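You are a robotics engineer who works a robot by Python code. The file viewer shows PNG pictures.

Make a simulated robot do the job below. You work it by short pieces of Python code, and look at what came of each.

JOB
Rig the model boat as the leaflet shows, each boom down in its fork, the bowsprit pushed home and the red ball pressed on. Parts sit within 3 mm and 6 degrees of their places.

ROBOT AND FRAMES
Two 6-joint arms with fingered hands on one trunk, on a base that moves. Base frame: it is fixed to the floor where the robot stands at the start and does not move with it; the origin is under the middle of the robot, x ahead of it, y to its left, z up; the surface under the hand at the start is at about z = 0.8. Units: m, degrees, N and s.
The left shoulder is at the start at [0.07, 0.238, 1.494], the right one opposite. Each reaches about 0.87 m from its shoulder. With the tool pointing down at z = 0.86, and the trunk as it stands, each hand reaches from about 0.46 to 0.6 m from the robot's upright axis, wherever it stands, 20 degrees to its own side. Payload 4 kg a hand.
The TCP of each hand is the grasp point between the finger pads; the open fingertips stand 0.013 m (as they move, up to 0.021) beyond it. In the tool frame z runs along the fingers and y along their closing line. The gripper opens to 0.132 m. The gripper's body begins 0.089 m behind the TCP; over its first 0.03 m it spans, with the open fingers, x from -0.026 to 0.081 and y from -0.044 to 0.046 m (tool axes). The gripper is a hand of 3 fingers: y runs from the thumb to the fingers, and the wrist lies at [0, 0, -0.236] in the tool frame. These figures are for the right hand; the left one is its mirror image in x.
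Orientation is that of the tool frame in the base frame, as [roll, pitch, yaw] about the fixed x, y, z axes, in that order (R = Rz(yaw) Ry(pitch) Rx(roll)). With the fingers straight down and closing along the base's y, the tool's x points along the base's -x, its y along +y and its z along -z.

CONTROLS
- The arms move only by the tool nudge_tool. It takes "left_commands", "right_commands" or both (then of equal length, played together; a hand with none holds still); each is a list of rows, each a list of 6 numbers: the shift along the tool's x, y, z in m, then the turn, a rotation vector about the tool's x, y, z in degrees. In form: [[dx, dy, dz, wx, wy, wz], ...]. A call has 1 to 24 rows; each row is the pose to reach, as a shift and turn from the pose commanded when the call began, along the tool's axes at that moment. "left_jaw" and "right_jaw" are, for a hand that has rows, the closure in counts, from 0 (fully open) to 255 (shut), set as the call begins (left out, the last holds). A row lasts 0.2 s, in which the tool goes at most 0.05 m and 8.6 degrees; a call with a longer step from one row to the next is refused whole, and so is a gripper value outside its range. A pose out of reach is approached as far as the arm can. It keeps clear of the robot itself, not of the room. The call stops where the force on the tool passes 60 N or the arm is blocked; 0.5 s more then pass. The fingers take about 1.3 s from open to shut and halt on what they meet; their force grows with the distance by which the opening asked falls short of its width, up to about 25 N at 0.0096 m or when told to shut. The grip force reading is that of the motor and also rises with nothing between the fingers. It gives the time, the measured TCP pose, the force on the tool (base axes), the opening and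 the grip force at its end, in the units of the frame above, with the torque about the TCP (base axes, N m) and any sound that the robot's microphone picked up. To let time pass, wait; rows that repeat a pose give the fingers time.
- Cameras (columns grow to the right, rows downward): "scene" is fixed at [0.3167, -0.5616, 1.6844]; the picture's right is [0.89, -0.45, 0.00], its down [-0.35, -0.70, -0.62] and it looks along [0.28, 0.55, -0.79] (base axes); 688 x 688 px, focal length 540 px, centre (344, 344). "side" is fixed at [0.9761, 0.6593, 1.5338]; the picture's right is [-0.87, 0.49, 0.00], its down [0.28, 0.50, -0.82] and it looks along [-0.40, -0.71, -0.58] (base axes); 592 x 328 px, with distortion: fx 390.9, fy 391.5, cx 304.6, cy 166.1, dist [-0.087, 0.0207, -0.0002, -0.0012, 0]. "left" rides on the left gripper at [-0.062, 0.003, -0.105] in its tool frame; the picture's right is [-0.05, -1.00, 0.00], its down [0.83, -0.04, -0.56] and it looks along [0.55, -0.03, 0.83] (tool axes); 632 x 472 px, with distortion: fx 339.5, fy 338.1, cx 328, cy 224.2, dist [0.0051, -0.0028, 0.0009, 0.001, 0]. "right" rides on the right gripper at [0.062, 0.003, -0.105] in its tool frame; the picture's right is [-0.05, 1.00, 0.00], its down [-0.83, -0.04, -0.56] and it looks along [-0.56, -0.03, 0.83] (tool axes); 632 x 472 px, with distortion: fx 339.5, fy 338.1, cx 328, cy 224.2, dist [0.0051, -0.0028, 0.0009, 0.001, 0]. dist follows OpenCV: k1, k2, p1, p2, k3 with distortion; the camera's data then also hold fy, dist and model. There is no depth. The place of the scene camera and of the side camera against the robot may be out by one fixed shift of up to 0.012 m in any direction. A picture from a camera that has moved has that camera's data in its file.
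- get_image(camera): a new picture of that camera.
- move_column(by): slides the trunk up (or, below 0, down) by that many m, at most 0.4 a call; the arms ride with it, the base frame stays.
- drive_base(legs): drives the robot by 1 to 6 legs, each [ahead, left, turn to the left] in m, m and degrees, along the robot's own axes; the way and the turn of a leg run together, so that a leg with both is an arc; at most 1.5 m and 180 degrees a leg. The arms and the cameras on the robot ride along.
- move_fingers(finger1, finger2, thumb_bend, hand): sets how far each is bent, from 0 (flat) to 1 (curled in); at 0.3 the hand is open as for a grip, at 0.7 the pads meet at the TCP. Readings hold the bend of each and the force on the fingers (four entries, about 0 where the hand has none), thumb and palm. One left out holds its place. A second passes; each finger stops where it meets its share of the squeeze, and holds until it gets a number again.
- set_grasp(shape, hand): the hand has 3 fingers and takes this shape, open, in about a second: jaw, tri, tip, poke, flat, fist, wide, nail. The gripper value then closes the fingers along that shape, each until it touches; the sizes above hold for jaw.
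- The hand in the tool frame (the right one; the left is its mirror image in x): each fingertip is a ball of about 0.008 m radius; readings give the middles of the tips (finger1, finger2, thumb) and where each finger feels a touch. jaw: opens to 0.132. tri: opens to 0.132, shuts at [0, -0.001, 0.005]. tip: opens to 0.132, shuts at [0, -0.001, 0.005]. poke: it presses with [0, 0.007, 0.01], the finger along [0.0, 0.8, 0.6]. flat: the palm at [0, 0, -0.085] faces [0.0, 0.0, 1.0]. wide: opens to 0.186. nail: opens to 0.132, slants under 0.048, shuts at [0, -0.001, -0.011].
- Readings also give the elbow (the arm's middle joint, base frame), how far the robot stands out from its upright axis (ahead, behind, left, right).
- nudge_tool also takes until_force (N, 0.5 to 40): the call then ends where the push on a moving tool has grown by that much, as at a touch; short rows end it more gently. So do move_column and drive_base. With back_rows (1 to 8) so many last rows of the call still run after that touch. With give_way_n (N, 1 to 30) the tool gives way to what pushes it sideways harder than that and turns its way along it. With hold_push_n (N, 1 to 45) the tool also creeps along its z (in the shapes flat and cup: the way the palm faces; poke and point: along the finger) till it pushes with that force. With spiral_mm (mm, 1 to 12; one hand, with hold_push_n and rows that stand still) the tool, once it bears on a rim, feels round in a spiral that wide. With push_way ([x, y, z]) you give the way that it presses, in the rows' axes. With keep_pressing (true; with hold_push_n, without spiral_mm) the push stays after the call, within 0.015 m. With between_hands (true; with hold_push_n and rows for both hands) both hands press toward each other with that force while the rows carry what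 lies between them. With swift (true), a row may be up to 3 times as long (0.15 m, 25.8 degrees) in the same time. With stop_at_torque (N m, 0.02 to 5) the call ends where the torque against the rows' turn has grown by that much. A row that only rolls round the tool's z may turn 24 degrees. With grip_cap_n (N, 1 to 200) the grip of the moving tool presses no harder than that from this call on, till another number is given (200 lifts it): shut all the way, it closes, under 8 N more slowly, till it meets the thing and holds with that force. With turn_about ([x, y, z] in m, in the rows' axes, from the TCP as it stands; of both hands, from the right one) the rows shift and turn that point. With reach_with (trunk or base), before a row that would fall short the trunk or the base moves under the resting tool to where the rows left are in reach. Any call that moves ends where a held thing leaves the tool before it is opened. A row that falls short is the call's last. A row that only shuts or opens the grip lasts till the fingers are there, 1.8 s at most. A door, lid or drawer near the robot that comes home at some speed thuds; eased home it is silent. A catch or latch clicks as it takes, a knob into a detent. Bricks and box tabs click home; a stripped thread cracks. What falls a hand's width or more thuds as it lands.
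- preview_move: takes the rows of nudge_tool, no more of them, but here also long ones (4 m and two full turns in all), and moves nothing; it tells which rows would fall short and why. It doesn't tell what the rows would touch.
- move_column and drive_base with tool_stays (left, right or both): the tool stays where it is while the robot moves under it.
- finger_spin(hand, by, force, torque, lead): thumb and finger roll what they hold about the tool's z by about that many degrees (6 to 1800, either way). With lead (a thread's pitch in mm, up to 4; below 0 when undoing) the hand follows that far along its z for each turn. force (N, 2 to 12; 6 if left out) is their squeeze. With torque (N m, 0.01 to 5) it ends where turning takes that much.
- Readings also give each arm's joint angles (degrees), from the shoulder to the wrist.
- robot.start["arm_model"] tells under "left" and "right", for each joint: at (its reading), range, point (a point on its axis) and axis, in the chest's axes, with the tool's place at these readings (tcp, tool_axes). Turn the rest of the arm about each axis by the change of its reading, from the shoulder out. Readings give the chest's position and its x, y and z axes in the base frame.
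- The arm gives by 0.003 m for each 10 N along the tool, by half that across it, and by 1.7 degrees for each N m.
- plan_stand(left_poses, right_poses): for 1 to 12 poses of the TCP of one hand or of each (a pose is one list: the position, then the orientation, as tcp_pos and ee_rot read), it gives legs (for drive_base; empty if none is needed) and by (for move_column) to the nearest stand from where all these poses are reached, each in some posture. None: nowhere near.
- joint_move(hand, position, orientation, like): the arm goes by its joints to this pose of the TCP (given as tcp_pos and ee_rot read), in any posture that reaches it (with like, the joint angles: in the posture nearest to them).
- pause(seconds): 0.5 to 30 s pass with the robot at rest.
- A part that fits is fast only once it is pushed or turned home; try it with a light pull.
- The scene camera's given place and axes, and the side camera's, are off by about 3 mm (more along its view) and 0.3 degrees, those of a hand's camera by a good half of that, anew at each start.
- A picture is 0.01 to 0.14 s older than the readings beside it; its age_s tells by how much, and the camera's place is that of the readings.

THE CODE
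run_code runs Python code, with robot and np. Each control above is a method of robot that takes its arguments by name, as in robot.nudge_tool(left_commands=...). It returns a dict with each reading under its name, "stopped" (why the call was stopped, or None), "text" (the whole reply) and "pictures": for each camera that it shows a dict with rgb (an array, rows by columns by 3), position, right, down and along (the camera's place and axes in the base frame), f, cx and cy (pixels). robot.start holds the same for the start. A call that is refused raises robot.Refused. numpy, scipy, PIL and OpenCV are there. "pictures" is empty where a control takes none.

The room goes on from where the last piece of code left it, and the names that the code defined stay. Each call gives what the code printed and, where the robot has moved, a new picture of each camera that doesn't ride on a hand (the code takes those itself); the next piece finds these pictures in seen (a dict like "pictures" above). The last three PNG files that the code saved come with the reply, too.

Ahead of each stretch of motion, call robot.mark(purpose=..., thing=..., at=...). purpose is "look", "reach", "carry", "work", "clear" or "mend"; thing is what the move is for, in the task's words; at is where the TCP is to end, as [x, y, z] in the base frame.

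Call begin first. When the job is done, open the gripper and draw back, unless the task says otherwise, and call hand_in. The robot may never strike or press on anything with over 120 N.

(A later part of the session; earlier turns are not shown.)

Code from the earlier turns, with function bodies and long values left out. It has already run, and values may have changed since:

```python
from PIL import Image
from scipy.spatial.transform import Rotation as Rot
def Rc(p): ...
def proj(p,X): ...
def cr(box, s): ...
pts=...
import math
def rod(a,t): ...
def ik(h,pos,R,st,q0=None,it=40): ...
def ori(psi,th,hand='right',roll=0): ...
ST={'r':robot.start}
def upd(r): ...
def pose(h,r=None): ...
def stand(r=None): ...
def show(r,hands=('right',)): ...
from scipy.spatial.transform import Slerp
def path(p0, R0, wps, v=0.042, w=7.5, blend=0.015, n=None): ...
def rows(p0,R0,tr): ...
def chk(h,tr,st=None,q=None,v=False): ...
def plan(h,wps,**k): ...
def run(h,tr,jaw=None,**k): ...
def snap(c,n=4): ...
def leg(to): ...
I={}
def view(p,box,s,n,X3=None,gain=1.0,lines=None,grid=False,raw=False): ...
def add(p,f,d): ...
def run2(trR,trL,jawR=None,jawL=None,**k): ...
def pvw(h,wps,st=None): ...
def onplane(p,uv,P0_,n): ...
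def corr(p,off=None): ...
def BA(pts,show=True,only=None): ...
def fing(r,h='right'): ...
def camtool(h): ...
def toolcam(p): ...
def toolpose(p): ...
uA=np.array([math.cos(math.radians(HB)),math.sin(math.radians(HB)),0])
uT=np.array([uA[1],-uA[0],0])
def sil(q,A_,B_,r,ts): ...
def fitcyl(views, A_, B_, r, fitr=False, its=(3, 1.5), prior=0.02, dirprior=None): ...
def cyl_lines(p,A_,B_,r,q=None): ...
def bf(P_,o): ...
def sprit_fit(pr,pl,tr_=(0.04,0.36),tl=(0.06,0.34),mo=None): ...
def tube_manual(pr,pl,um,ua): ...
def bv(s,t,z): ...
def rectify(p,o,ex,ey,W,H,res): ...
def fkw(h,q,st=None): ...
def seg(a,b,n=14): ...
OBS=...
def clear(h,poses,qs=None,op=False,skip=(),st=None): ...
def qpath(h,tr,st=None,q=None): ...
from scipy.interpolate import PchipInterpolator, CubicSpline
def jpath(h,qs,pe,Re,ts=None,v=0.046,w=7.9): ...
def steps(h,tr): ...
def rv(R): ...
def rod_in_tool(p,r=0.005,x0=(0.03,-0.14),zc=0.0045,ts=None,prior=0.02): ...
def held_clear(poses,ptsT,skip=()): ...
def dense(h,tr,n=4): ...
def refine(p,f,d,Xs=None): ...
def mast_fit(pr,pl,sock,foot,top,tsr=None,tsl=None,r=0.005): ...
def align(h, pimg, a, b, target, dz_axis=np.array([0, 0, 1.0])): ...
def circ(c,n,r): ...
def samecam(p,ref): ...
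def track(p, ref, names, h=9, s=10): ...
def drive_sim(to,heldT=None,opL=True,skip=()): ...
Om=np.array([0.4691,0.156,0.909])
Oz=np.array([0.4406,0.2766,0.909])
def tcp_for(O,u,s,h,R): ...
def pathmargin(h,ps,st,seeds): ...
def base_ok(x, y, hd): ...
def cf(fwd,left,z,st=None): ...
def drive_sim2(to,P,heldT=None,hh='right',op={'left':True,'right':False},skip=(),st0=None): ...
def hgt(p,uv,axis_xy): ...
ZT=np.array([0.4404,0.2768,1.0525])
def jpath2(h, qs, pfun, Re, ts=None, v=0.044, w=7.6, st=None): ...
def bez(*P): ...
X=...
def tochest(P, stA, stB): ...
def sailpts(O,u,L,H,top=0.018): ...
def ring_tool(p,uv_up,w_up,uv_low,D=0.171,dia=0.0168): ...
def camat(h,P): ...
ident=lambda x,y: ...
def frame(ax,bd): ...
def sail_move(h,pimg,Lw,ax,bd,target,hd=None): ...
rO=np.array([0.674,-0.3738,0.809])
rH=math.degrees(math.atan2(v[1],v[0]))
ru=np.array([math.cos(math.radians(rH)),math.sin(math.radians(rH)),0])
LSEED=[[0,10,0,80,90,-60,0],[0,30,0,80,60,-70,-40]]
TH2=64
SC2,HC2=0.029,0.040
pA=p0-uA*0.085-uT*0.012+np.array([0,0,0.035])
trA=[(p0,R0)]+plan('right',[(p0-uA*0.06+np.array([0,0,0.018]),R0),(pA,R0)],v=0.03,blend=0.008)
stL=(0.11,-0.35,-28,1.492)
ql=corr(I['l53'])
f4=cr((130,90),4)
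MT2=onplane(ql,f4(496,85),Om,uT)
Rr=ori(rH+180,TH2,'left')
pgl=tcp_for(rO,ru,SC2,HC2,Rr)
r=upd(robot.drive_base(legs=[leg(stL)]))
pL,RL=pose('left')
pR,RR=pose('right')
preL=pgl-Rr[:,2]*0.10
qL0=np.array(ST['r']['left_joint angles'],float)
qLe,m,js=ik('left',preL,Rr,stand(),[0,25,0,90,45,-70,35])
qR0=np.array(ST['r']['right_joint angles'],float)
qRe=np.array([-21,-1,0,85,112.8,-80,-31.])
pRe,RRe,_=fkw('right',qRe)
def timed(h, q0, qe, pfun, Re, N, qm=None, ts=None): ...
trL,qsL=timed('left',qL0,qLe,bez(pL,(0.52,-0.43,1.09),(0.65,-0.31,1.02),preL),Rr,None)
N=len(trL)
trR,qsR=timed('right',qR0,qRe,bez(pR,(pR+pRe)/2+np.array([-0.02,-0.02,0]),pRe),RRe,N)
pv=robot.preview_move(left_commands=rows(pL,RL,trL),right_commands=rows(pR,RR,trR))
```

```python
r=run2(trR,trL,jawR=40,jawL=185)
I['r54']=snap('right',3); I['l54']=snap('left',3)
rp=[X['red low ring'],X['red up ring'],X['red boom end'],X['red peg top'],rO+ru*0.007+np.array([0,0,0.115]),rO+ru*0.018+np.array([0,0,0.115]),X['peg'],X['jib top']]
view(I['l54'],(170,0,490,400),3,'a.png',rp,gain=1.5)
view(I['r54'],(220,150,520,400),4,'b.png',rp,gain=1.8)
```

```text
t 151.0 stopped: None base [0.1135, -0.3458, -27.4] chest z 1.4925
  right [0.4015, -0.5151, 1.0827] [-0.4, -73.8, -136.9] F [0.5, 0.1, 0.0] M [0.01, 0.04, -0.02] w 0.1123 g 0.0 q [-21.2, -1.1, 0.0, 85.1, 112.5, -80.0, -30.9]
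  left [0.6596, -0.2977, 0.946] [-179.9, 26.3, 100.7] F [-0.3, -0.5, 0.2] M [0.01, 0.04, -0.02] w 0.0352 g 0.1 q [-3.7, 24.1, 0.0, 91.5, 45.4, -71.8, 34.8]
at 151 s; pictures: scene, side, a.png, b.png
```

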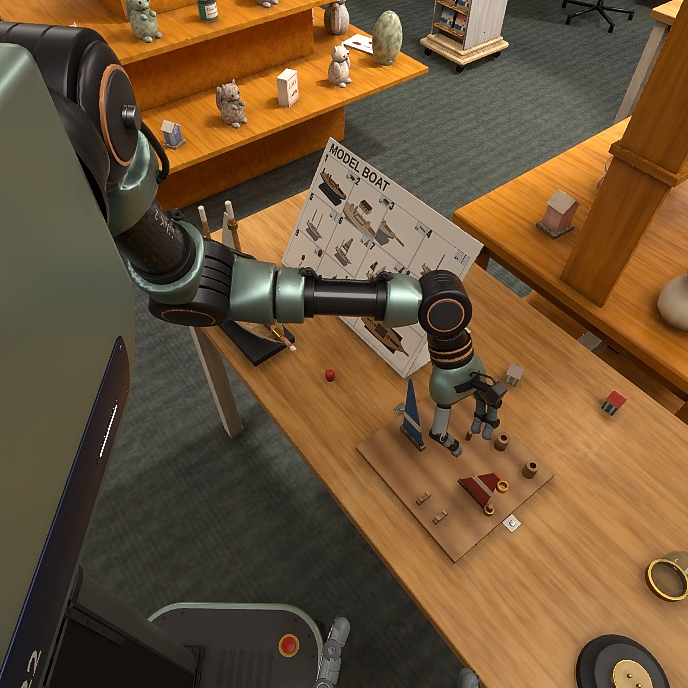

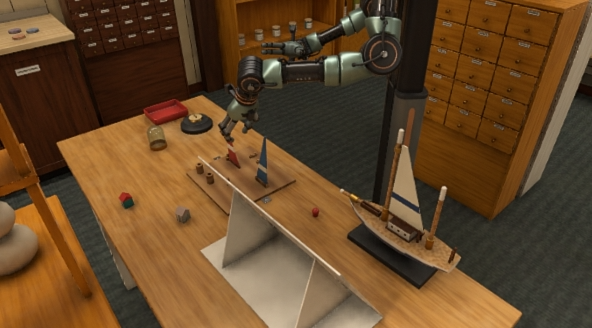

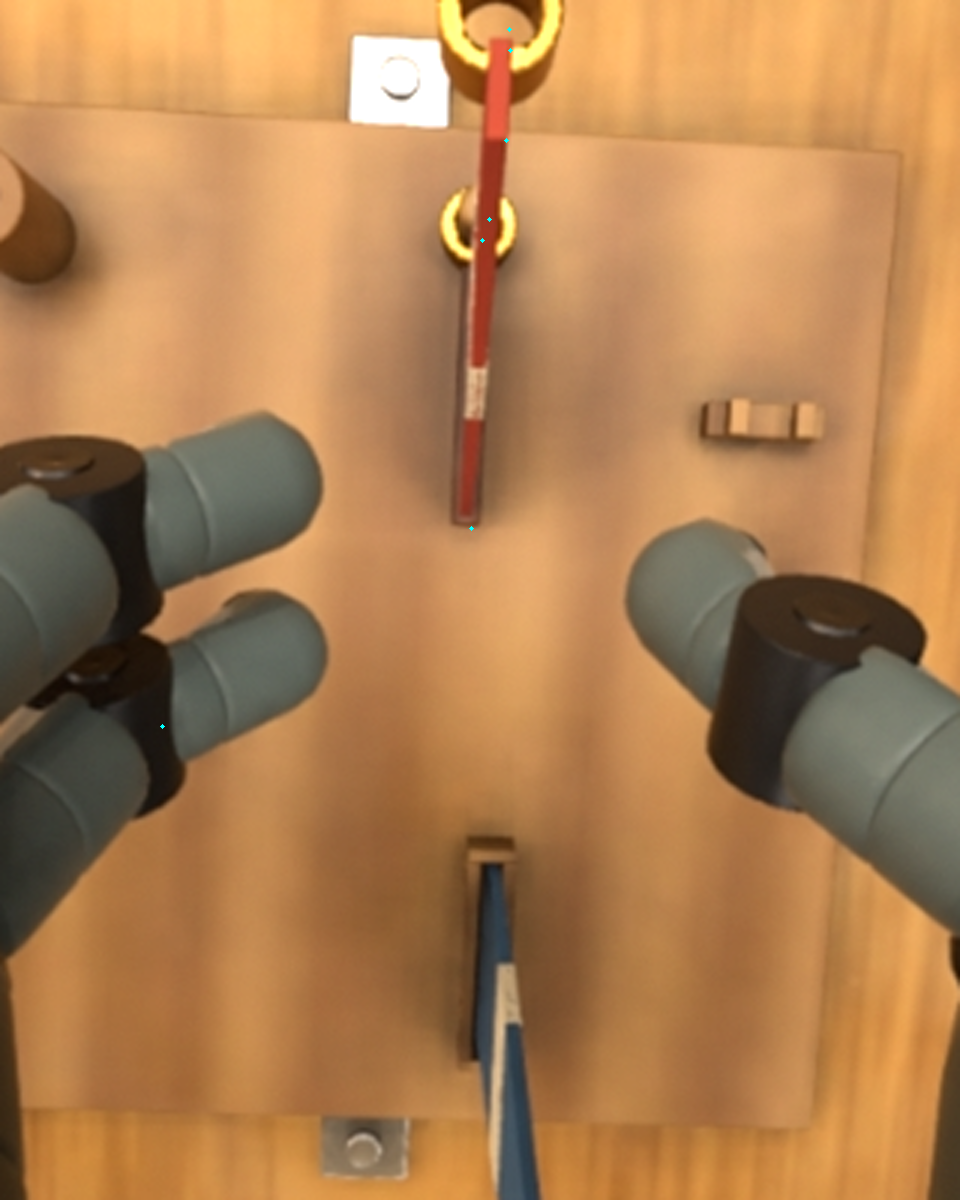

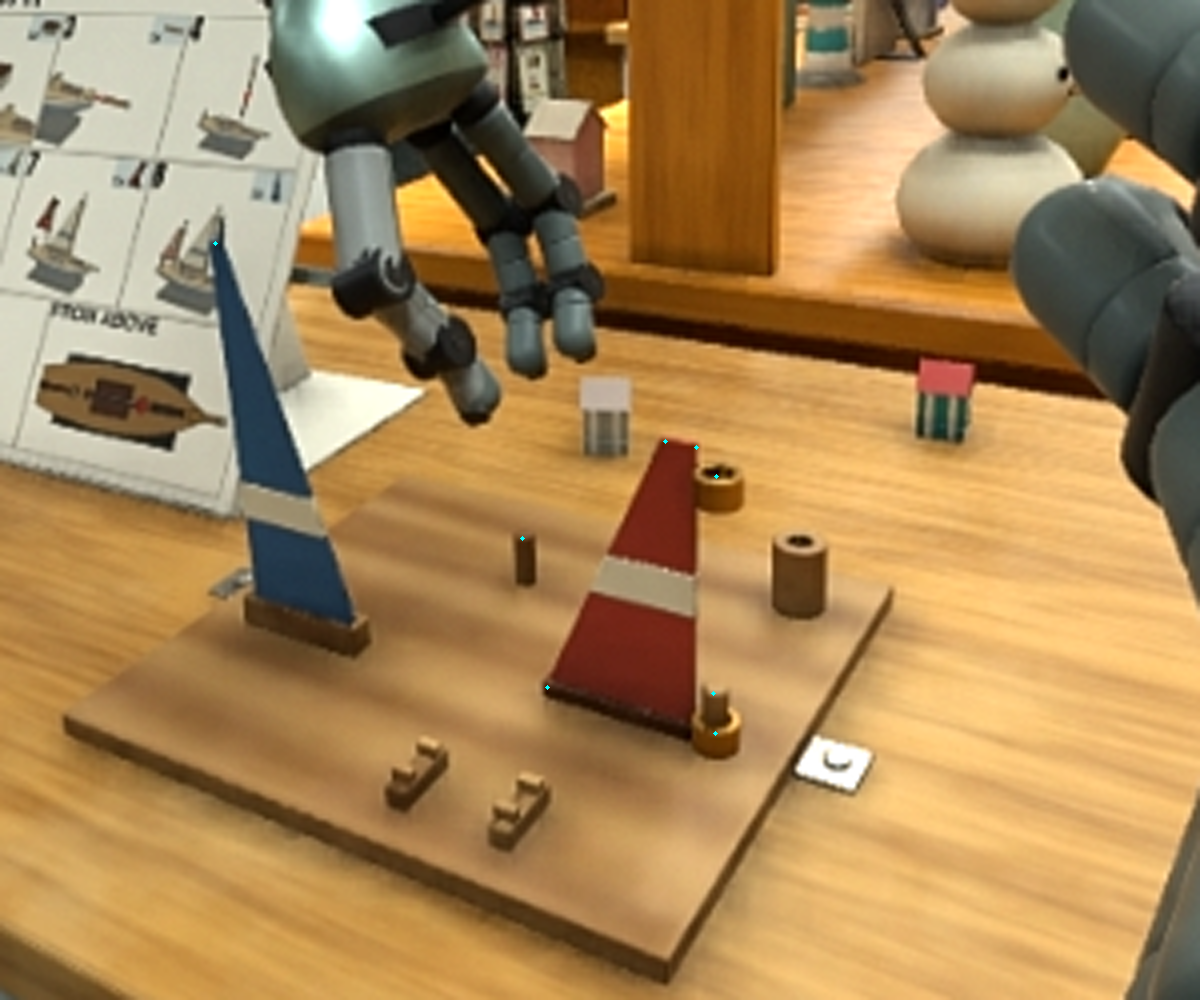

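```python
pts['red low ring']=[o for o in pts['red low ring'] if o[0] is I['r43']]
add(I['l54'],cr((170,0),3),{'red low ring':(479,225),'red up ring':(499,8),'red boom end':(465,520),'red headF':(501,39),'red headA':(496,139),'screwR':(400,76),'screwL':(364,1150),'board corner near-right':(902,152),'board corner near-left':(811,1127),'jhF':(490,861)})
add(I['r54'],cr((220,150),4),{'red low ring':(717,719),'red up ring':(720,474),'red boom end':(547,688),'red headF':(697,444),'red headA':(666,439),'red peg top':(715,692),'screwR':(837,757),'board corner near-right':(668,962),'board corner near-left':(65,716),'board corner far right':(892,588),'jib top':(219,243),'peg':(524,538),'jhF':(357,622)})
keep={k:X[k] for k in ('MT','ZT','MTs')}
X=BA(pts,only=['red low ring','red up ring','red boom end','red headF','red headA','red peg top','jib top','jhF','screwR','sock miz']); X.update(keep)
pt,Rt=toolpose(I['l54']); print(pt,pose('left')[0])
for k in ('red low ring','red up ring','red boom end','red headF'): print(k,(Rt.T@(X[k]-pt)*1000).round(1))
# where the closing point between the tips lies in the camera's tool frame
tc=toolcam(I['l54']); f=cr((170,0),3)
for u in [(323,482),(328,655),(627,598)]: print(onplane(tc,f(*u),np.array([0,0,0.0045]),np.array([0,0,1.]))*1000)
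print(ST['r']['left_fingertips'])
```

```text
scene [-0.8879  3.064   5.5486] [-0.2511  0.0847 -0.0408]
side [0.5936 5.3138 4.6365] [-0.0813  0.1754  0.033 ]
left [0.0679 1.1409 2.5202] [-0.0672 -0.0278 -0.0243]
right [0.4405 1.0759 0.9969] [ 0.0669 -0.0627 -0.0724]
per-image mm [('l', [-0.0, 0.6, -0.5], [-0.1, -0.03, 0.08]), ('l', [-0.0, -0.2, 0.2], [-0.01, -0.06, -0.0]), ('l', [0.0, 0.0, -0.1], [0.01, 0.0, -0.02]), ('r', [-0.1, 0.1, 0.1], [-0.01, -0.0, -0.02]), ('r', [-0.2, 0.2, 0.2], [-0.06, -0.01, -0.02]), ('r', [-0.1, -0.2, -0.4], [0.03, -0.02, 0.03])]
red low ring [ 0.6741 -0.3739  0.82  ] [[0.2, -0.1], [0.1, -0.0], [-0.3, 0.1]]
red up ring [ 0.6745 -0.3739  0.9148] [[-0.0, -0.6], [-0.1, 0.1], [-0.8, -0.8], [-0.2, 0.0], [2.6, 0.4], [0.1, -0.0], [-0.3, 0.1]]
red boom end [ 0.6618 -0.3085  0.8124] [[0.2, -0.4], [-0.3, -0.3], [0.4, 0.4], [0.0, 0.4], [-0.2, -0.2], [-0.2, 1.0], [-0.0, 0.3], [0.6, -0.4]]
red headF [ 0.6728 -0.366   0.9241] [[-0.1, -0.1], [-0.3, 0.1]]
red headA [ 0.6706 -0.3545  0.9236] [[-0.1, -0.2], [-0.7, 0.1]]
red peg top [ 0.6737 -0.374   0.8316] [[-0.2, 0.2], [-0.2, -0.1], [-0.1, -0.3], [0.3, -0.1]]
jib top [ 0.6211 -0.1837  0.9793] [[0.3, 0.8], [-0.3, 0.5], [-0.1, -0.2], [-0.0, -0.4], [0.1, -1.1], [-0.2, 0.1], [-0.4, 0.0], [-0.1, -0.8], [-0.3, -0.3]]
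jhF [ 0.6369 -0.2298  0.8223] [[0.1, 0.1], [0.3, 0.1]]
screwR [ 0.7008 -0.4066  0.8043] [[0.2, -0.1], [0.6, 0.3], [0.1, -0.0], [0.0, 0.1], [0.1, 0.6], [-0.0, 0.1], [-0.0, 0.2]]
sock miz [0.4408 0.2761 0.9093] [[0.2, 0.7], [-0.0, 0.1], [-0.3, -0.1], [0.5, -0.0], [0.1, 0.0], [0.0, 0.0]]
[ 0.6602 -0.2965  0.9425] [ 0.6596 -0.2977  0.946 ]
red low ring [-16.3  -0.2 144.7]
red up ring [-58.3  -0.3  59.7]
red boom end [ 46.6  -0.1 122. ]
red headF [-55.2  -0.5  47.7]
[-12.7512  17.7086   4.5   ]
[10.6994 17.7917  4.5   ]
[  0.4917 -18.7379   4.5   ]
[[-0.0115, 0.0257, 0.0048], [0.012, 0.0258, 0.0057], [-0.0003, -0.0263, 0.0042]]
at 151 s; pictures: none, as the robot has not moved
```

```python
rO=np.array([0.6743,-0.3739,0.809]); v=X['red boom end']-rO; rH=math.degrees(math.atan2(v[1],v[0])); ru=np.array([math.cos(math.radians(rH)),math.sin(math.radians(rH)),0])
Rr=ori(rH+180,TH2,'left')@rod((1,0,0),math.radians(-4)); pgl=tcp_for(rO,ru,SC2,HC2,Rr)-Rr[:,1]*0.0005; print(rH,pgl,Rr[:,2])
pL,RL=pose('left'); dR=Rr@Rt.T
tr=plan('left',[(pL+(pgl-pt)+np.array([0,0,-0.001]),dR@RL)],v=0.025)
clear('left',tr,qpath('left',tr),skip=('red',)); chk('left',tr)
r=run('left',tr)
I['r55']=snap('right',3); I['l55']=snap('left',3)
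view(I['l55'],(170,0,490,400),3,'a.png',gain=1.5)
view(I['r55'],(220,150,520,400),4,'b.png',gain=1.8)
```

```text
100.86204063366509 [ 0.6677 -0.3437  0.853 ] [ 0.1509 -0.4163 -0.8966]
  clear mm {'jib': (31, 1, 11), 'table': (31, 5, 0)}
left 6 margins [31, 28, 25, 23, 21, 20] maxstep 5 q end [  3.  11.   0.  71.  34. -57.  26.] elbow [ 0.3573 -0.1335  1.1806] wrist [ 0.6308 -0.2465  1.0673]
t 152.6 stopped: None base [0.1135, -0.3458, -27.4] chest z 1.4925
  left [0.6663, -0.3445, 0.8541] [176.2, 25.8, 101.2] F [-0.1, 0.3, 0.3] M [0.0, -0.02, -0.01] w 0.0352 g 0.0 q [2.9, 11.2, 0.0, 71.2, 33.7, -57.8, 26.6]
at 153 s; pictures: scene, side, a.png, b.png
```

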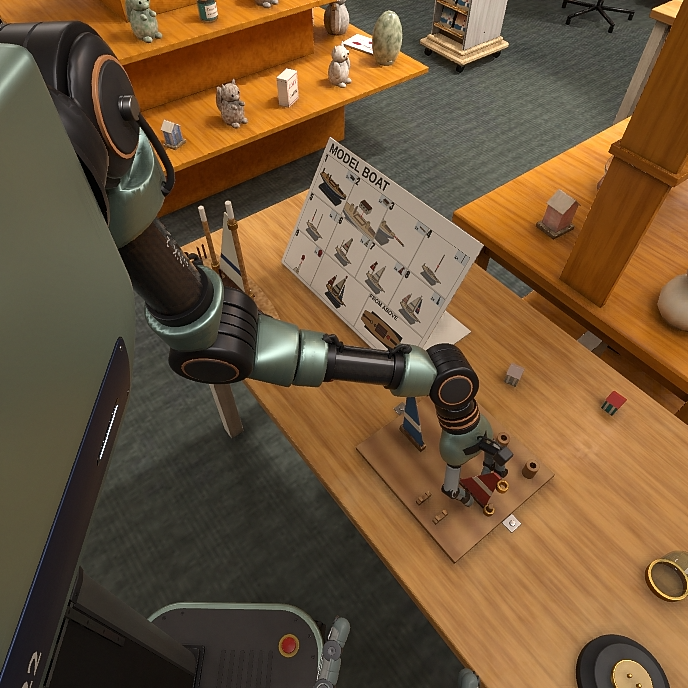

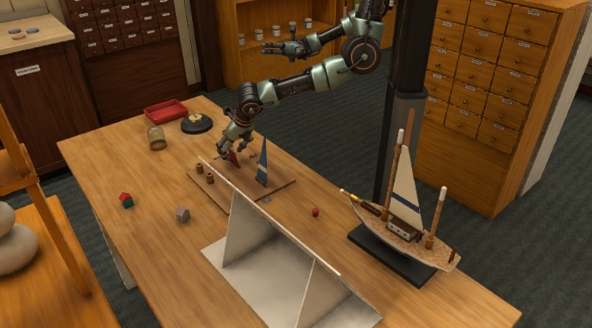

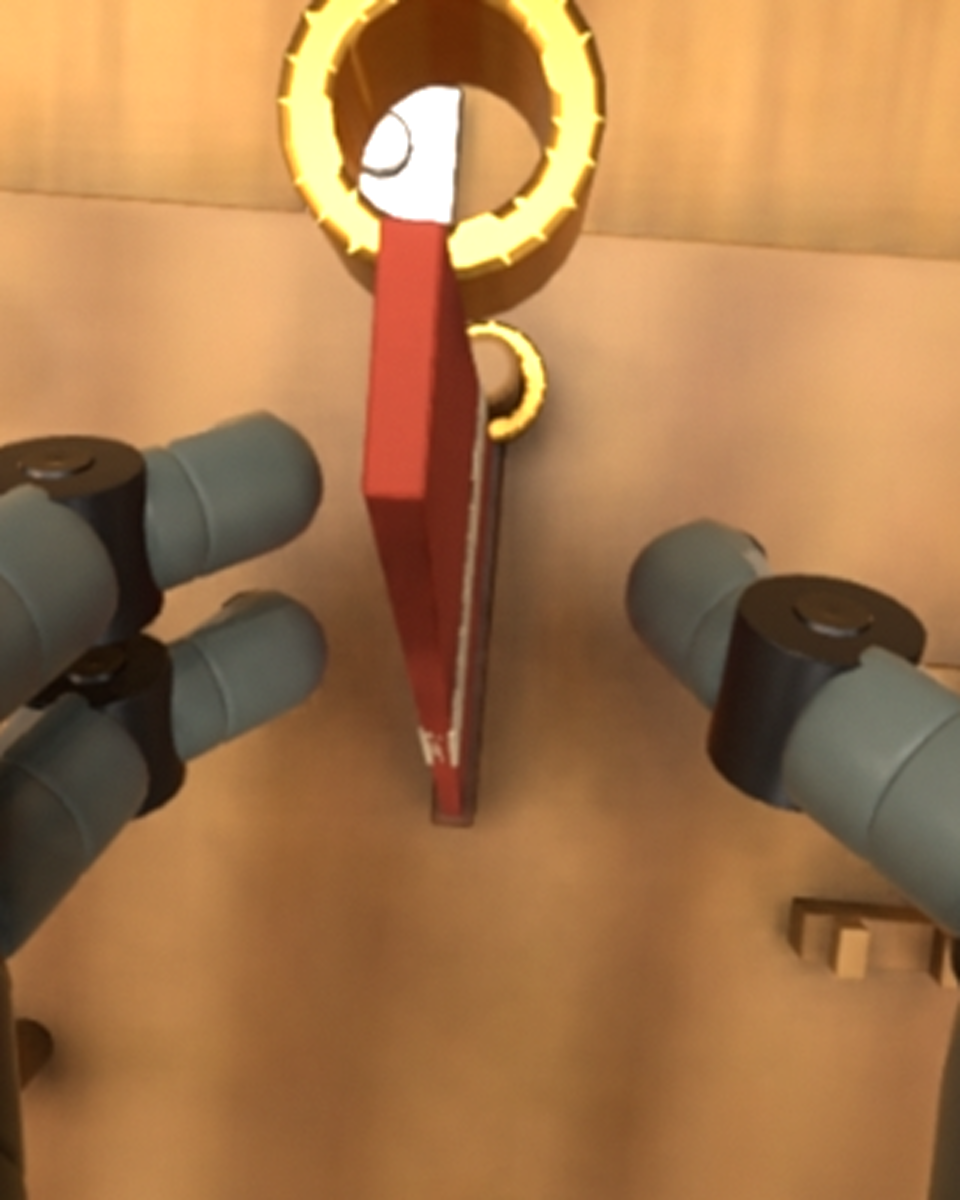

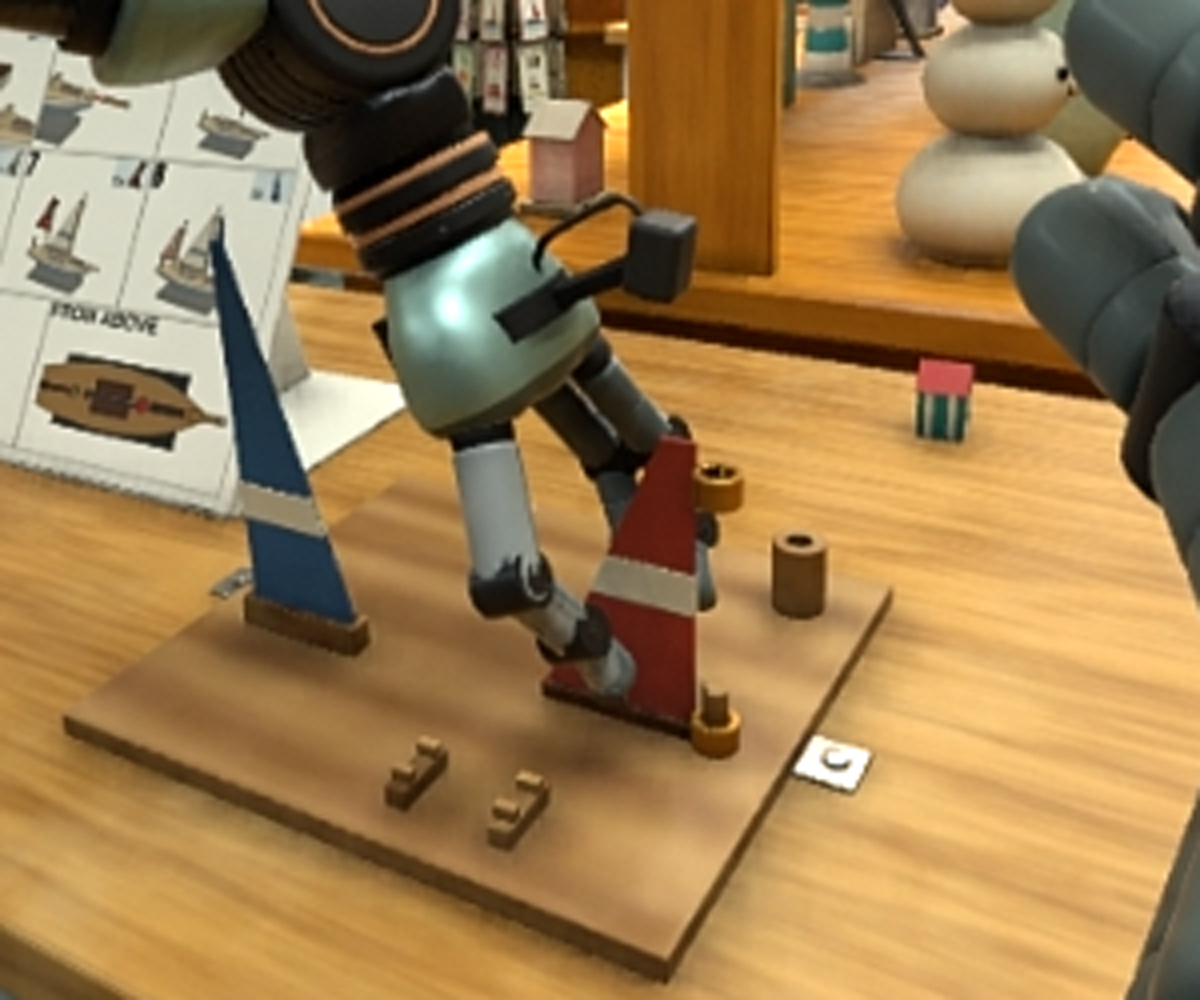

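```python
r=upd(robot.nudge_tool(left_commands=[[0,0,0,0,0,0]],left_jaw=255,grip_cap_n=20)); show(r,('left',)); fing(r,'left')
I['r56']=snap('right',3); I['l56']=snap('left',3)
A1=view(I['l55'],(230,0,430,300),4,None,gain=1.5); A2=view(I['l56'],(230,0,430,300),4,None,gain=1.5)
Image.fromarray(np.hstack([A1,A2])).save('a.png')
view(I['r56'],(330,240,440,360),8,'b.png',gain=1.8)
```

```text
t 154.3 stopped: None base [0.1135, -0.3458, -27.4] chest z 1.4924
  left [0.6663, -0.3441, 0.8542] [176.1, 25.8, 101.2] F [-0.1, 0.0, -0.4] M [-0.02, -0.01, -0.03] w 0.0 g 20.2 q [2.9, 11.2, 0.0, 71.2, 33.7, -57.8, 26.7]
  tips [[-0.0117, 0.0086, 0.0052], [0.0121, 0.0088, 0.0055], [-0.0001, -0.007, 0.0038]] touch [[-0.0107, 0.0027, 0.0053], [0.0125, 0.0024, 0.0053], [0.0001, 0.0002, 0.005]] ff [4.5, 4.6, 0.0, 0.1, 9.0, 0.1] bend [0.69, 0.69, 0.7]
at 154 s; pictures: scene, side, a.png, b.png
```

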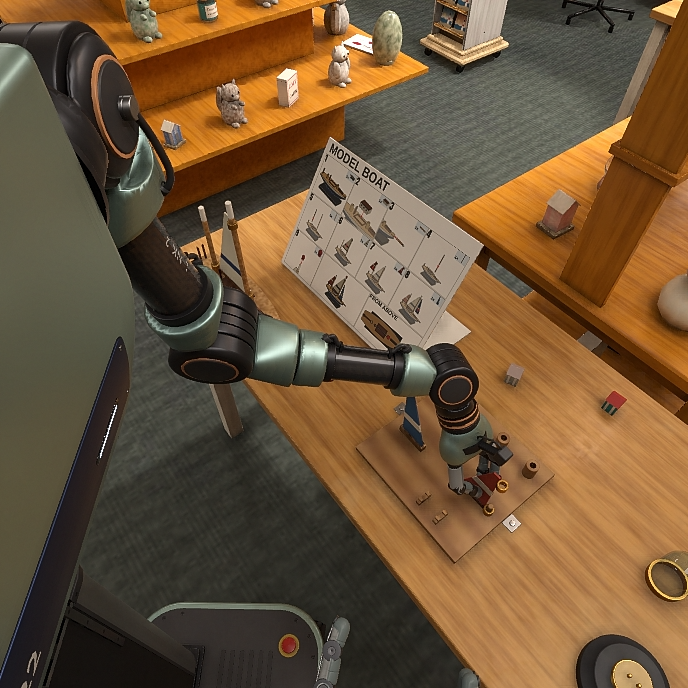

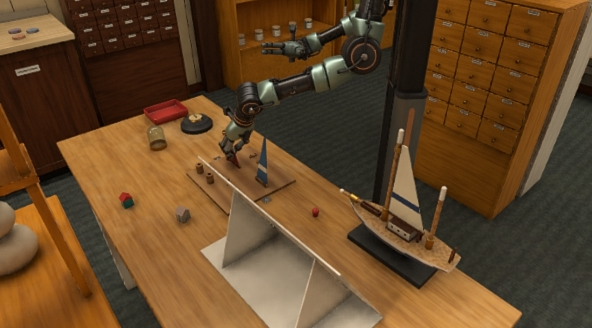

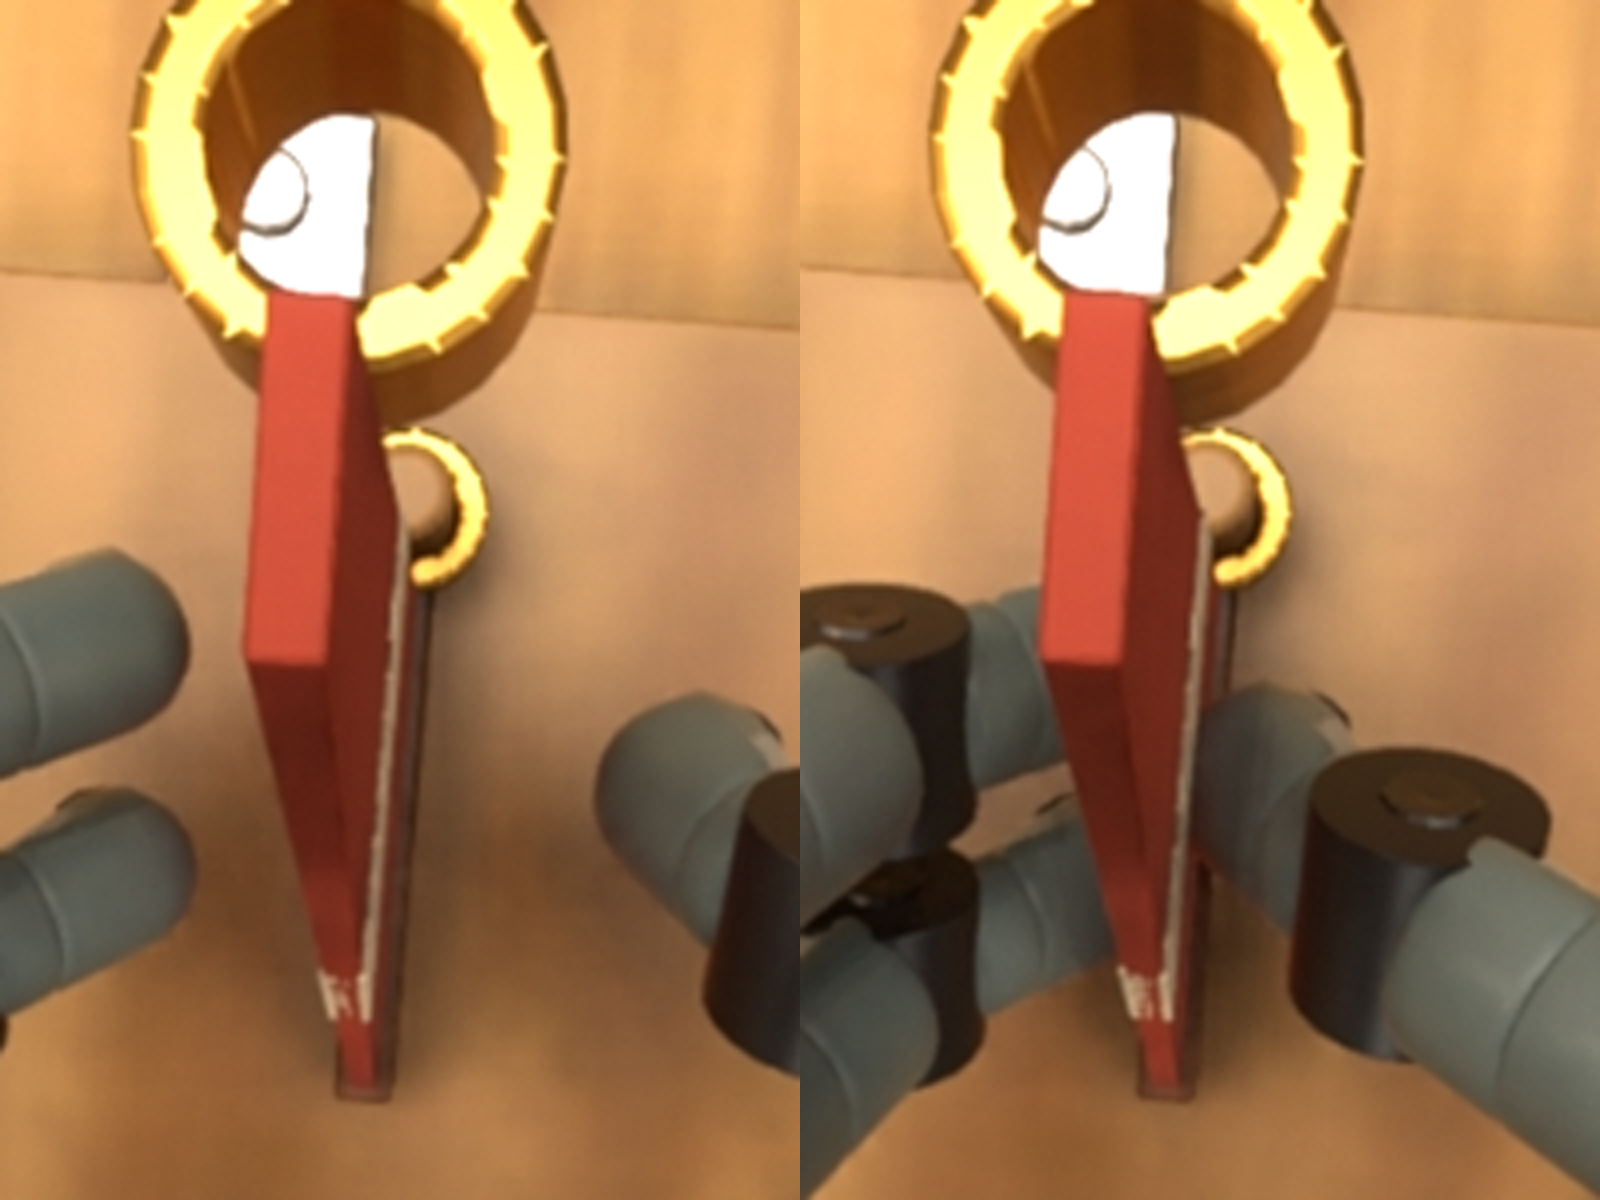

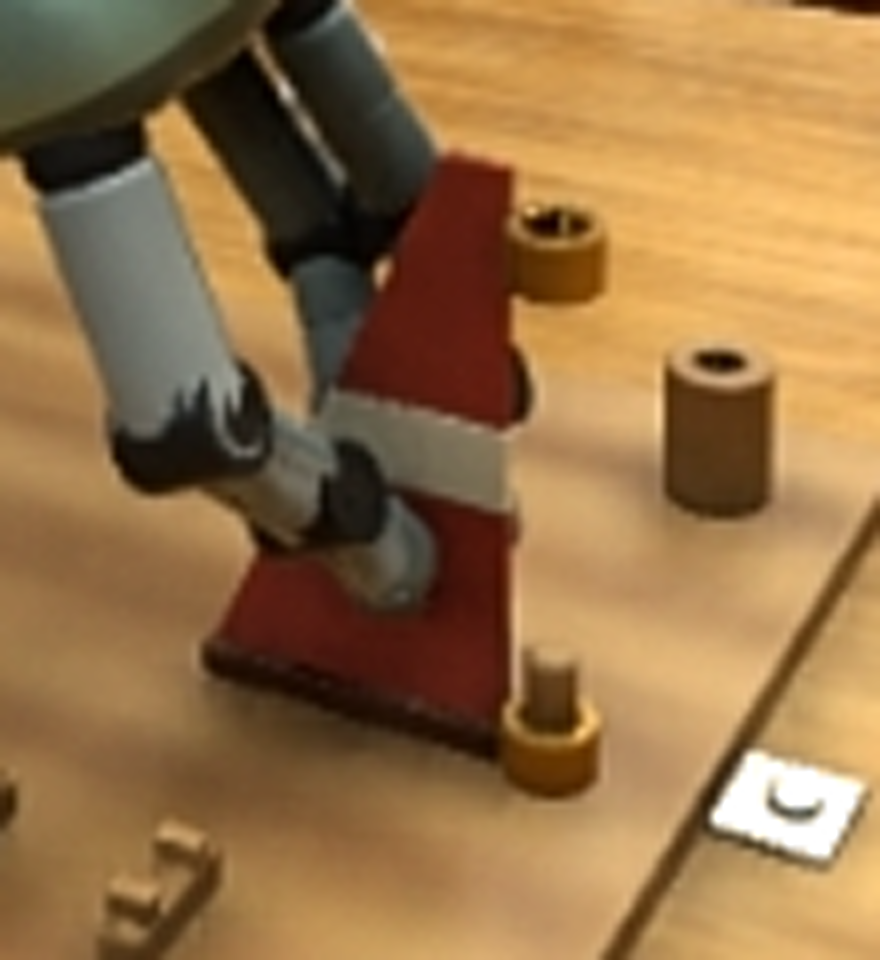

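```python
f=cr((230,0),4)
refine(I['l55'],f,{'red up ring':(349,140),'red low ring':(412,508),'red headF':(308,294),'red headA':(285,660),'red boom end':(363,1094)})
pt,Rt=toolpose(I['l55']); print(pt,pose('left')[0])
redT=(sailpts(rO,ru,0.067,0.115)-pt)@Rt
Ur,Lr=ring_tool(I['l56'],f(1146-800,140),433/4,f(1214-800,507),D=0.095); print(Ur,Lr,Rt.T@(X['red up ring']-pt),Rt.T@(X['red low ring']-pt))
Ur,Lr=Rt.T@(np.r_[rO[:2],0.9148]-pt),Rt.T@(np.r_[rO[:2],0.8198]-pt); bTr=Rt.T@ru
Rq=frame(np.array([0,0,1.]),uA)@frame(Ur-Lr,bTr).T; pq=ZT+np.array([0,0,0.012+0.0107])-Rq@Lr; print(pq,Rq[:,2])
stQ=(-0.02,0.0,-6,1.4924)
print(pathmargin('left',[(pq-np.array([0,0,dz]),Rq) for dz in (0,0.08,0.156)],stQ,LSEED))
for back in (0.06,0.08,0.10):
    pc,Rc_=tochest((pq-uT*back+np.array([0,0,0.005]),Rq),stQ,stand()); print('back',back,pc, ik('left',pc,Rc_,stand(),[0,50,0,100,70,-70,30])[:2])
    E=drive_sim2(stQ,{'left':(pc,Rc_),'right':pose('right')},heldT=redT,hh='left',op={'left':False,'right':True},skip=('red',))
```

```text
refine left [-0.82  0.48  2.23] [-0.03  0.08 -0.06] res [-0.5  0.3 -0.   0.7  0.6 -1.2 -0.2  0.2  0.5 -1. ]
[ 0.6672 -0.3449  0.8503] [ 0.6663 -0.3441  0.8542]
[-0.0548  0.0045 -0.0433] [-0.0135 -0.0017  0.042 ] [-0.0549  0.0044 -0.0449] [-0.0136 -0.0014  0.0402]
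[0.4321 0.3055 1.1057] [ 0.1648 -0.4059 -0.899 ]
(np.float64(30.908708760033676), array([-15.,  65.,   0., 113.,  80., -67.,  37.]), array([ -9.,  36.,   0.,  91.,  60., -70.,  15.]))
back 0.06 [ 0.5865 -0.2178  1.1107] (array([-36.2443,  93.7241,   0.    , 124.7607,  88.1749, -36.1852,  48.8867]), -99)
drive [-0.229  0.295 21.4  ] {'left': [0.374, 0.292, 1.111], 'right': [0.31, -0.053, 1.083]}
  clear mm {'mainsail': (-1, 20, 0), 'mainmast': (-3, 21, 1), 'miz': (55, 26, 2)}
  clear mm {}
  held clear mm {'mainsail': (-5, 19), 'mainmast': (-4, 19), 'miz': (29, 25)}
back 0.08 [ 0.5667 -0.215   1.1107] (array([-37.9876,  94.0525,   0.    , 127.9298,  85.0018, -35.2974,  52.3763]), -99)
drive [-0.229  0.295 21.4  ] {'left': [0.354, 0.287, 1.111], 'right': [0.31, -0.053, 1.083]}
  clear mm {'mainsail': (4, 20, 2), 'mainmast': (-14, 20, 2), 'miz': (61, 26, 2)}
  clear mm {}
  held clear mm {'mainsail': (8, 18), 'mainmast': (12, 18), 'miz': (46, 24)}
back 0.1 [ 0.5469 -0.2121  1.1107] (array([-40.029 ,  94.6037,   0.    , 131.1757,  82.2652, -34.1378,  55.3239]), -99)
drive [-0.229  0.295 21.4  ] {'left': [0.335, 0.283, 1.111], 'right': [0.31, -0.053, 1.083]}
  clear mm {'mainsail': (10, 19, 2), 'mainmast': (0, 19, 5)}
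  clear mm {}
  held clear mm {'mainsail': (27, 17), 'mainmast': (29, 18), 'miz': (64, 24)}
at 154 s; pictures: none, as the robot has not moved
```

```python
for stQ in [(-0.02,0.0,-6,1.4924),(-0.06,0.03,-10,1.4924)]:
  print(stQ,pathmargin('left',[(pq-np.array([0,0,dz]),Rq) for dz in (0,0.08,0.156)],stQ,LSEED))
  for fwd,left,z,yaw in [(0.33,0.2,1.06,10),(0.30,0.22,1.04,10),(0.34,0.15,1.08,10),(0.31,0.2,1.06,20)]:
    Pq=(cf(fwd,left,z,stQ),Rot.from_rotvec([0,0,np.radians(yaw)]).as_matrix()@Rq)
    pc,Rc_=tochest(Pq,stQ,stand()); q,m,js=ik('left',pc,Rc_,stand(),[-10,30,0,110,50,-70,30]); print(' carry',fwd,left,z,yaw,pc,q.round(),round(m))
    E=drive_sim2(stQ,{'left':(pc,Rc_)},heldT=redT,hh='left',op={'left':False,'right':True},skip=('red',))
```

```text
(-0.02, 0.0, -6, 1.4924) (np.float64(30.908708760033676), array([-15.,  65.,   0., 113.,  80., -67.,  37.]), array([ -9.,  36.,   0.,  91.,  60., -70.,  15.]))
 carry 0.33 0.2 1.06 10 [ 0.4985 -0.3201  1.06  ] [-27.  21.   0. 135.  35. -85.  48.] 9
drive [-0.229  0.295 21.4  ] {'left': [0.329, 0.164, 1.06]}
  clear mm {'mainsail': (48, 23, 5), 'mainmast': (52, 24, 5)}
  held clear mm {}
 carry 0.3 0.22 1.04 10 [ 0.4811 -0.2885  1.04  ] [-36.  32.   0. 135.  39. -72.  51.] 9
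drive [-0.229  0.295 21.4  ] {'left': [0.301, 0.187, 1.04]}
  clear mm {'mainsail': (60, 21, 5), 'mainmast': (63, 22, 5)}
  held clear mm {}
 carry 0.34 0.15 1.08 10 [ 0.4844 -0.3691  1.08  ] [-22.  -4.   0. 137.  17. -99.  34.] 5
drive [-0.229  0.295 21.4  ] {'left': [0.334, 0.114, 1.08]}
  clear mm {}
  held clear mm {}
 carry 0.31 0.2 1.06 20 [ 0.4808 -0.3109  1.06  ] [-34.  18.   0. 140.  27. -81.  55.] 4
drive [-0.229  0.295 21.4  ] {'left': [0.309, 0.167, 1.06]}
  clear mm {'mainsail': (69, 23, 4)}
  held clear mm {}
(-0.06, 0.03, -10, 1.4924) (np.float64(33.38101464140787), array([-10.,  60.,   0., 111.,  76., -71.,  39.]), array([ -6.,  35.,   0.,  88.,  59., -70.,  18.]))
 carry 0.33 0.2 1.06 10 [ 0.4985 -0.3201  1.06  ] [-28.  20.   0. 136.  32. -84.  50.] 8
drive [-0.286  0.301 17.4  ] {'left': [0.3, 0.17, 1.06]}
  clear mm {}
  held clear mm {}
 carry 0.3 0.22 1.04 10 [ 0.4811 -0.2885  1.04  ] [-36.  31.   0. 136.  36. -72.  55.] 8
drive [-0.286  0.301 17.4  ] {'left': [0.274, 0.195, 1.04]}
  clear mm {}
  held clear mm {}
 carry 0.34 0.15 1.08 10 [ 0.4844 -0.3691  1.08  ] [-23.  -6.   0. 138.  14. -98.  35.] 3
drive [-0.286  0.301 17.4  ] {'left': [0.301, 0.119, 1.08]}
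  clear mm {}
  held clear mm {}
 carry 0.31 0.2 1.06 20 [ 0.4808 -0.3109  1.06  ] [-34.  15.   0. 140.  24. -81.  57.] 4
drive [-0.286  0.301 17.4  ] {'left': [0.28, 0.173, 1.06]}
  clear mm {}
  held clear mm {}
at 154 s; pictures: none, as the robot has not moved
```

```python
stQ=(-0.08,0.04,-12,1.4924); print(pathmargin('left',[(pq-np.array([0,0,dz]),Rq) for dz in (0,0.08,0.156)],stQ,LSEED))
Pq=(cf(0.365,0.22,1.06,stQ),Rot.from_rotvec([0,0,np.radians(12)]).as_matrix()@Rq); pc,Rc_=tochest(Pq,stQ,stand()); print(pc)
pL,RL=pose('left'); dRw=pose('left')[1]@Rt.T
up=lambda z:(pL+np.array([0,0,z]),RL)
head=[up(z) for z in (0.004,0.012,0.022,0.034)]
rest=path(head[-1][0],RL,[up(0.09),(pc,Rc_)],v=0.04,blend=0.025); tr=head+rest
qs=qpath('left',tr); chk('left',tr); clear('left',tr,qs,skip=('red',)); held_clear(tr,redT,skip=('red',)); print(pvw('left',tr)); steps('left',tr); print([np.round(p,3).tolist() for p,R in tr])
E=drive_sim2(stQ,{'left':(pc,Rc_),'right':pose('right')},heldT=redT,hh='left',op={'left':False,'right':True},skip=('red',))
q=camat('right',E['right']); print([proj(q,x).round() for x in (ZT,Oz,X['forkA1'],ZT+np.array([0,0,0.12]))])
```

```text
(np.float64(35.31638452330445), array([ -8.,  59.,   0., 109.,  76., -72.,  40.]), array([ -5.,  35.,   0.,  86.,  59., -69.,  19.]))
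[ 0.5388 -0.3185  1.06  ]
left 12 margins [20, 21, 21, 21, 22, 23, 25, 26, 28, 21, 15, 12] maxstep 8 q end [-22.  23.   0. 132.  35. -83.  56.] elbow [ 0.2724 -0.0156  1.2092] wrist [ 0.5056 -0.2206  1.2725]
  clear mm {'jib': (37, 0, 10), 'table': (33, 0, 0)}
  held clear mm {'jib': (69, 0)}
every row is in reach
max step 0.0346 0.21 0.21
[[0.666, -0.344, 0.858], [0.666, -0.344, 0.866], [0.666, -0.344, 0.876], [0.666, -0.344, 0.888], [0.666, -0.344, 0.905], [0.66, -0.343, 0.937], [0.643, -0.339, 0.964], [0.619, -0.335, 0.987], [0.593, -0.329, 1.011], [0.568, -0.324, 1.034], [0.548, -0.32, 1.052], [0.539, -0.318, 1.06]]
drive [-0.313  0.299 15.4  ] {'left': [0.323, 0.179, 1.06], 'right': [0.242, -0.047, 1.083]}
  clear mm {'mainsail': (45, 22, 5), 'mainmast': (48, 23, 5)}
  clear mm {}
  held clear mm {}
[array([331., 161.]), array([336., 252.]), array([315., 238.]), array([327.,  71.])]
at 154 s; pictures: scene, side
```

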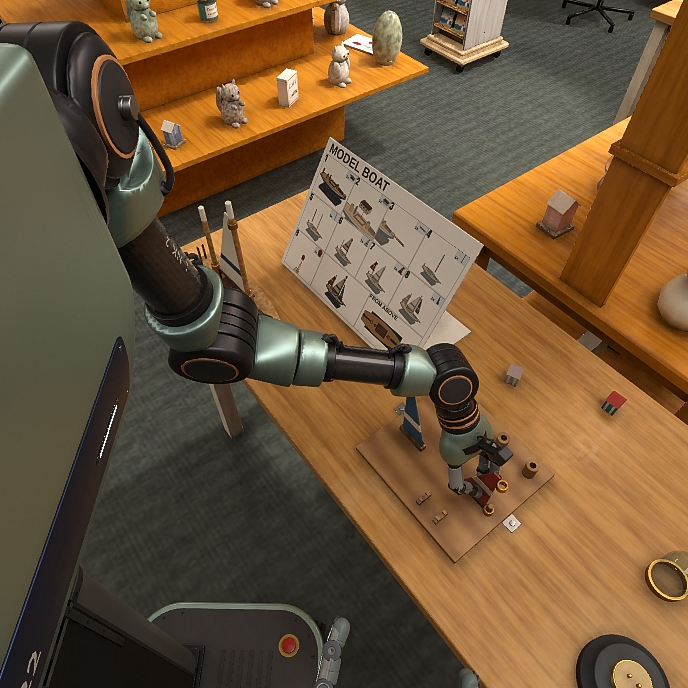

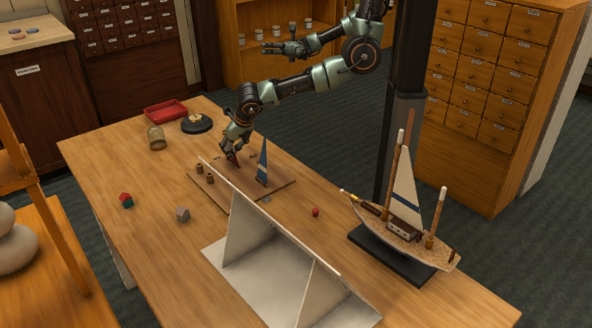

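```python
robot.mark(purpose='carry',thing='red sail',at=[0.432,0.305,0.95])
r=run('left',tr); fing(r,'left')
I['l57']=snap('left',3); I['r57']=snap('right',3)
A1=view(I['l56'],(230,0,430,300),4,None,gain=1.5); A2=view(I['l57'],(230,0,430,300),4,None,gain=1.5)
Image.fromarray(np.hstack([A1,A2])).save('a.png')
view(I['r57'],(150,0,480,350),3,'b.png',gain=1.8)
```

```text
t 157.2 stopped: None base [0.1135, -0.3458, -27.4] chest z 1.4913
  left [0.5391, -0.3206, 1.0598] [175.9, 26.0, 99.8] F [-0.1, -0.8, -0.2] M [-0.01, 0.0, 0.0] w 0.0 g 20.5 q [-22.7, 23.6, 0.0, 132.1, 34.4, -82.7, 55.3]
  tips [[-0.0117, 0.0086, 0.0052], [0.0121, 0.0088, 0.0055], [0.0, -0.005, 0.0035]] touch [[-0.0117, 0.003, 0.0049], [0.0124, 0.0033, 0.0049], [0.0, -0.0003, 0.0048]] ff [9.8, 9.7, 0.0, 0.1, 19.4, 0.1] bend [0.7, 0.7, 0.7]
at 157 s; pictures: scene, side, a.png, b.png
```

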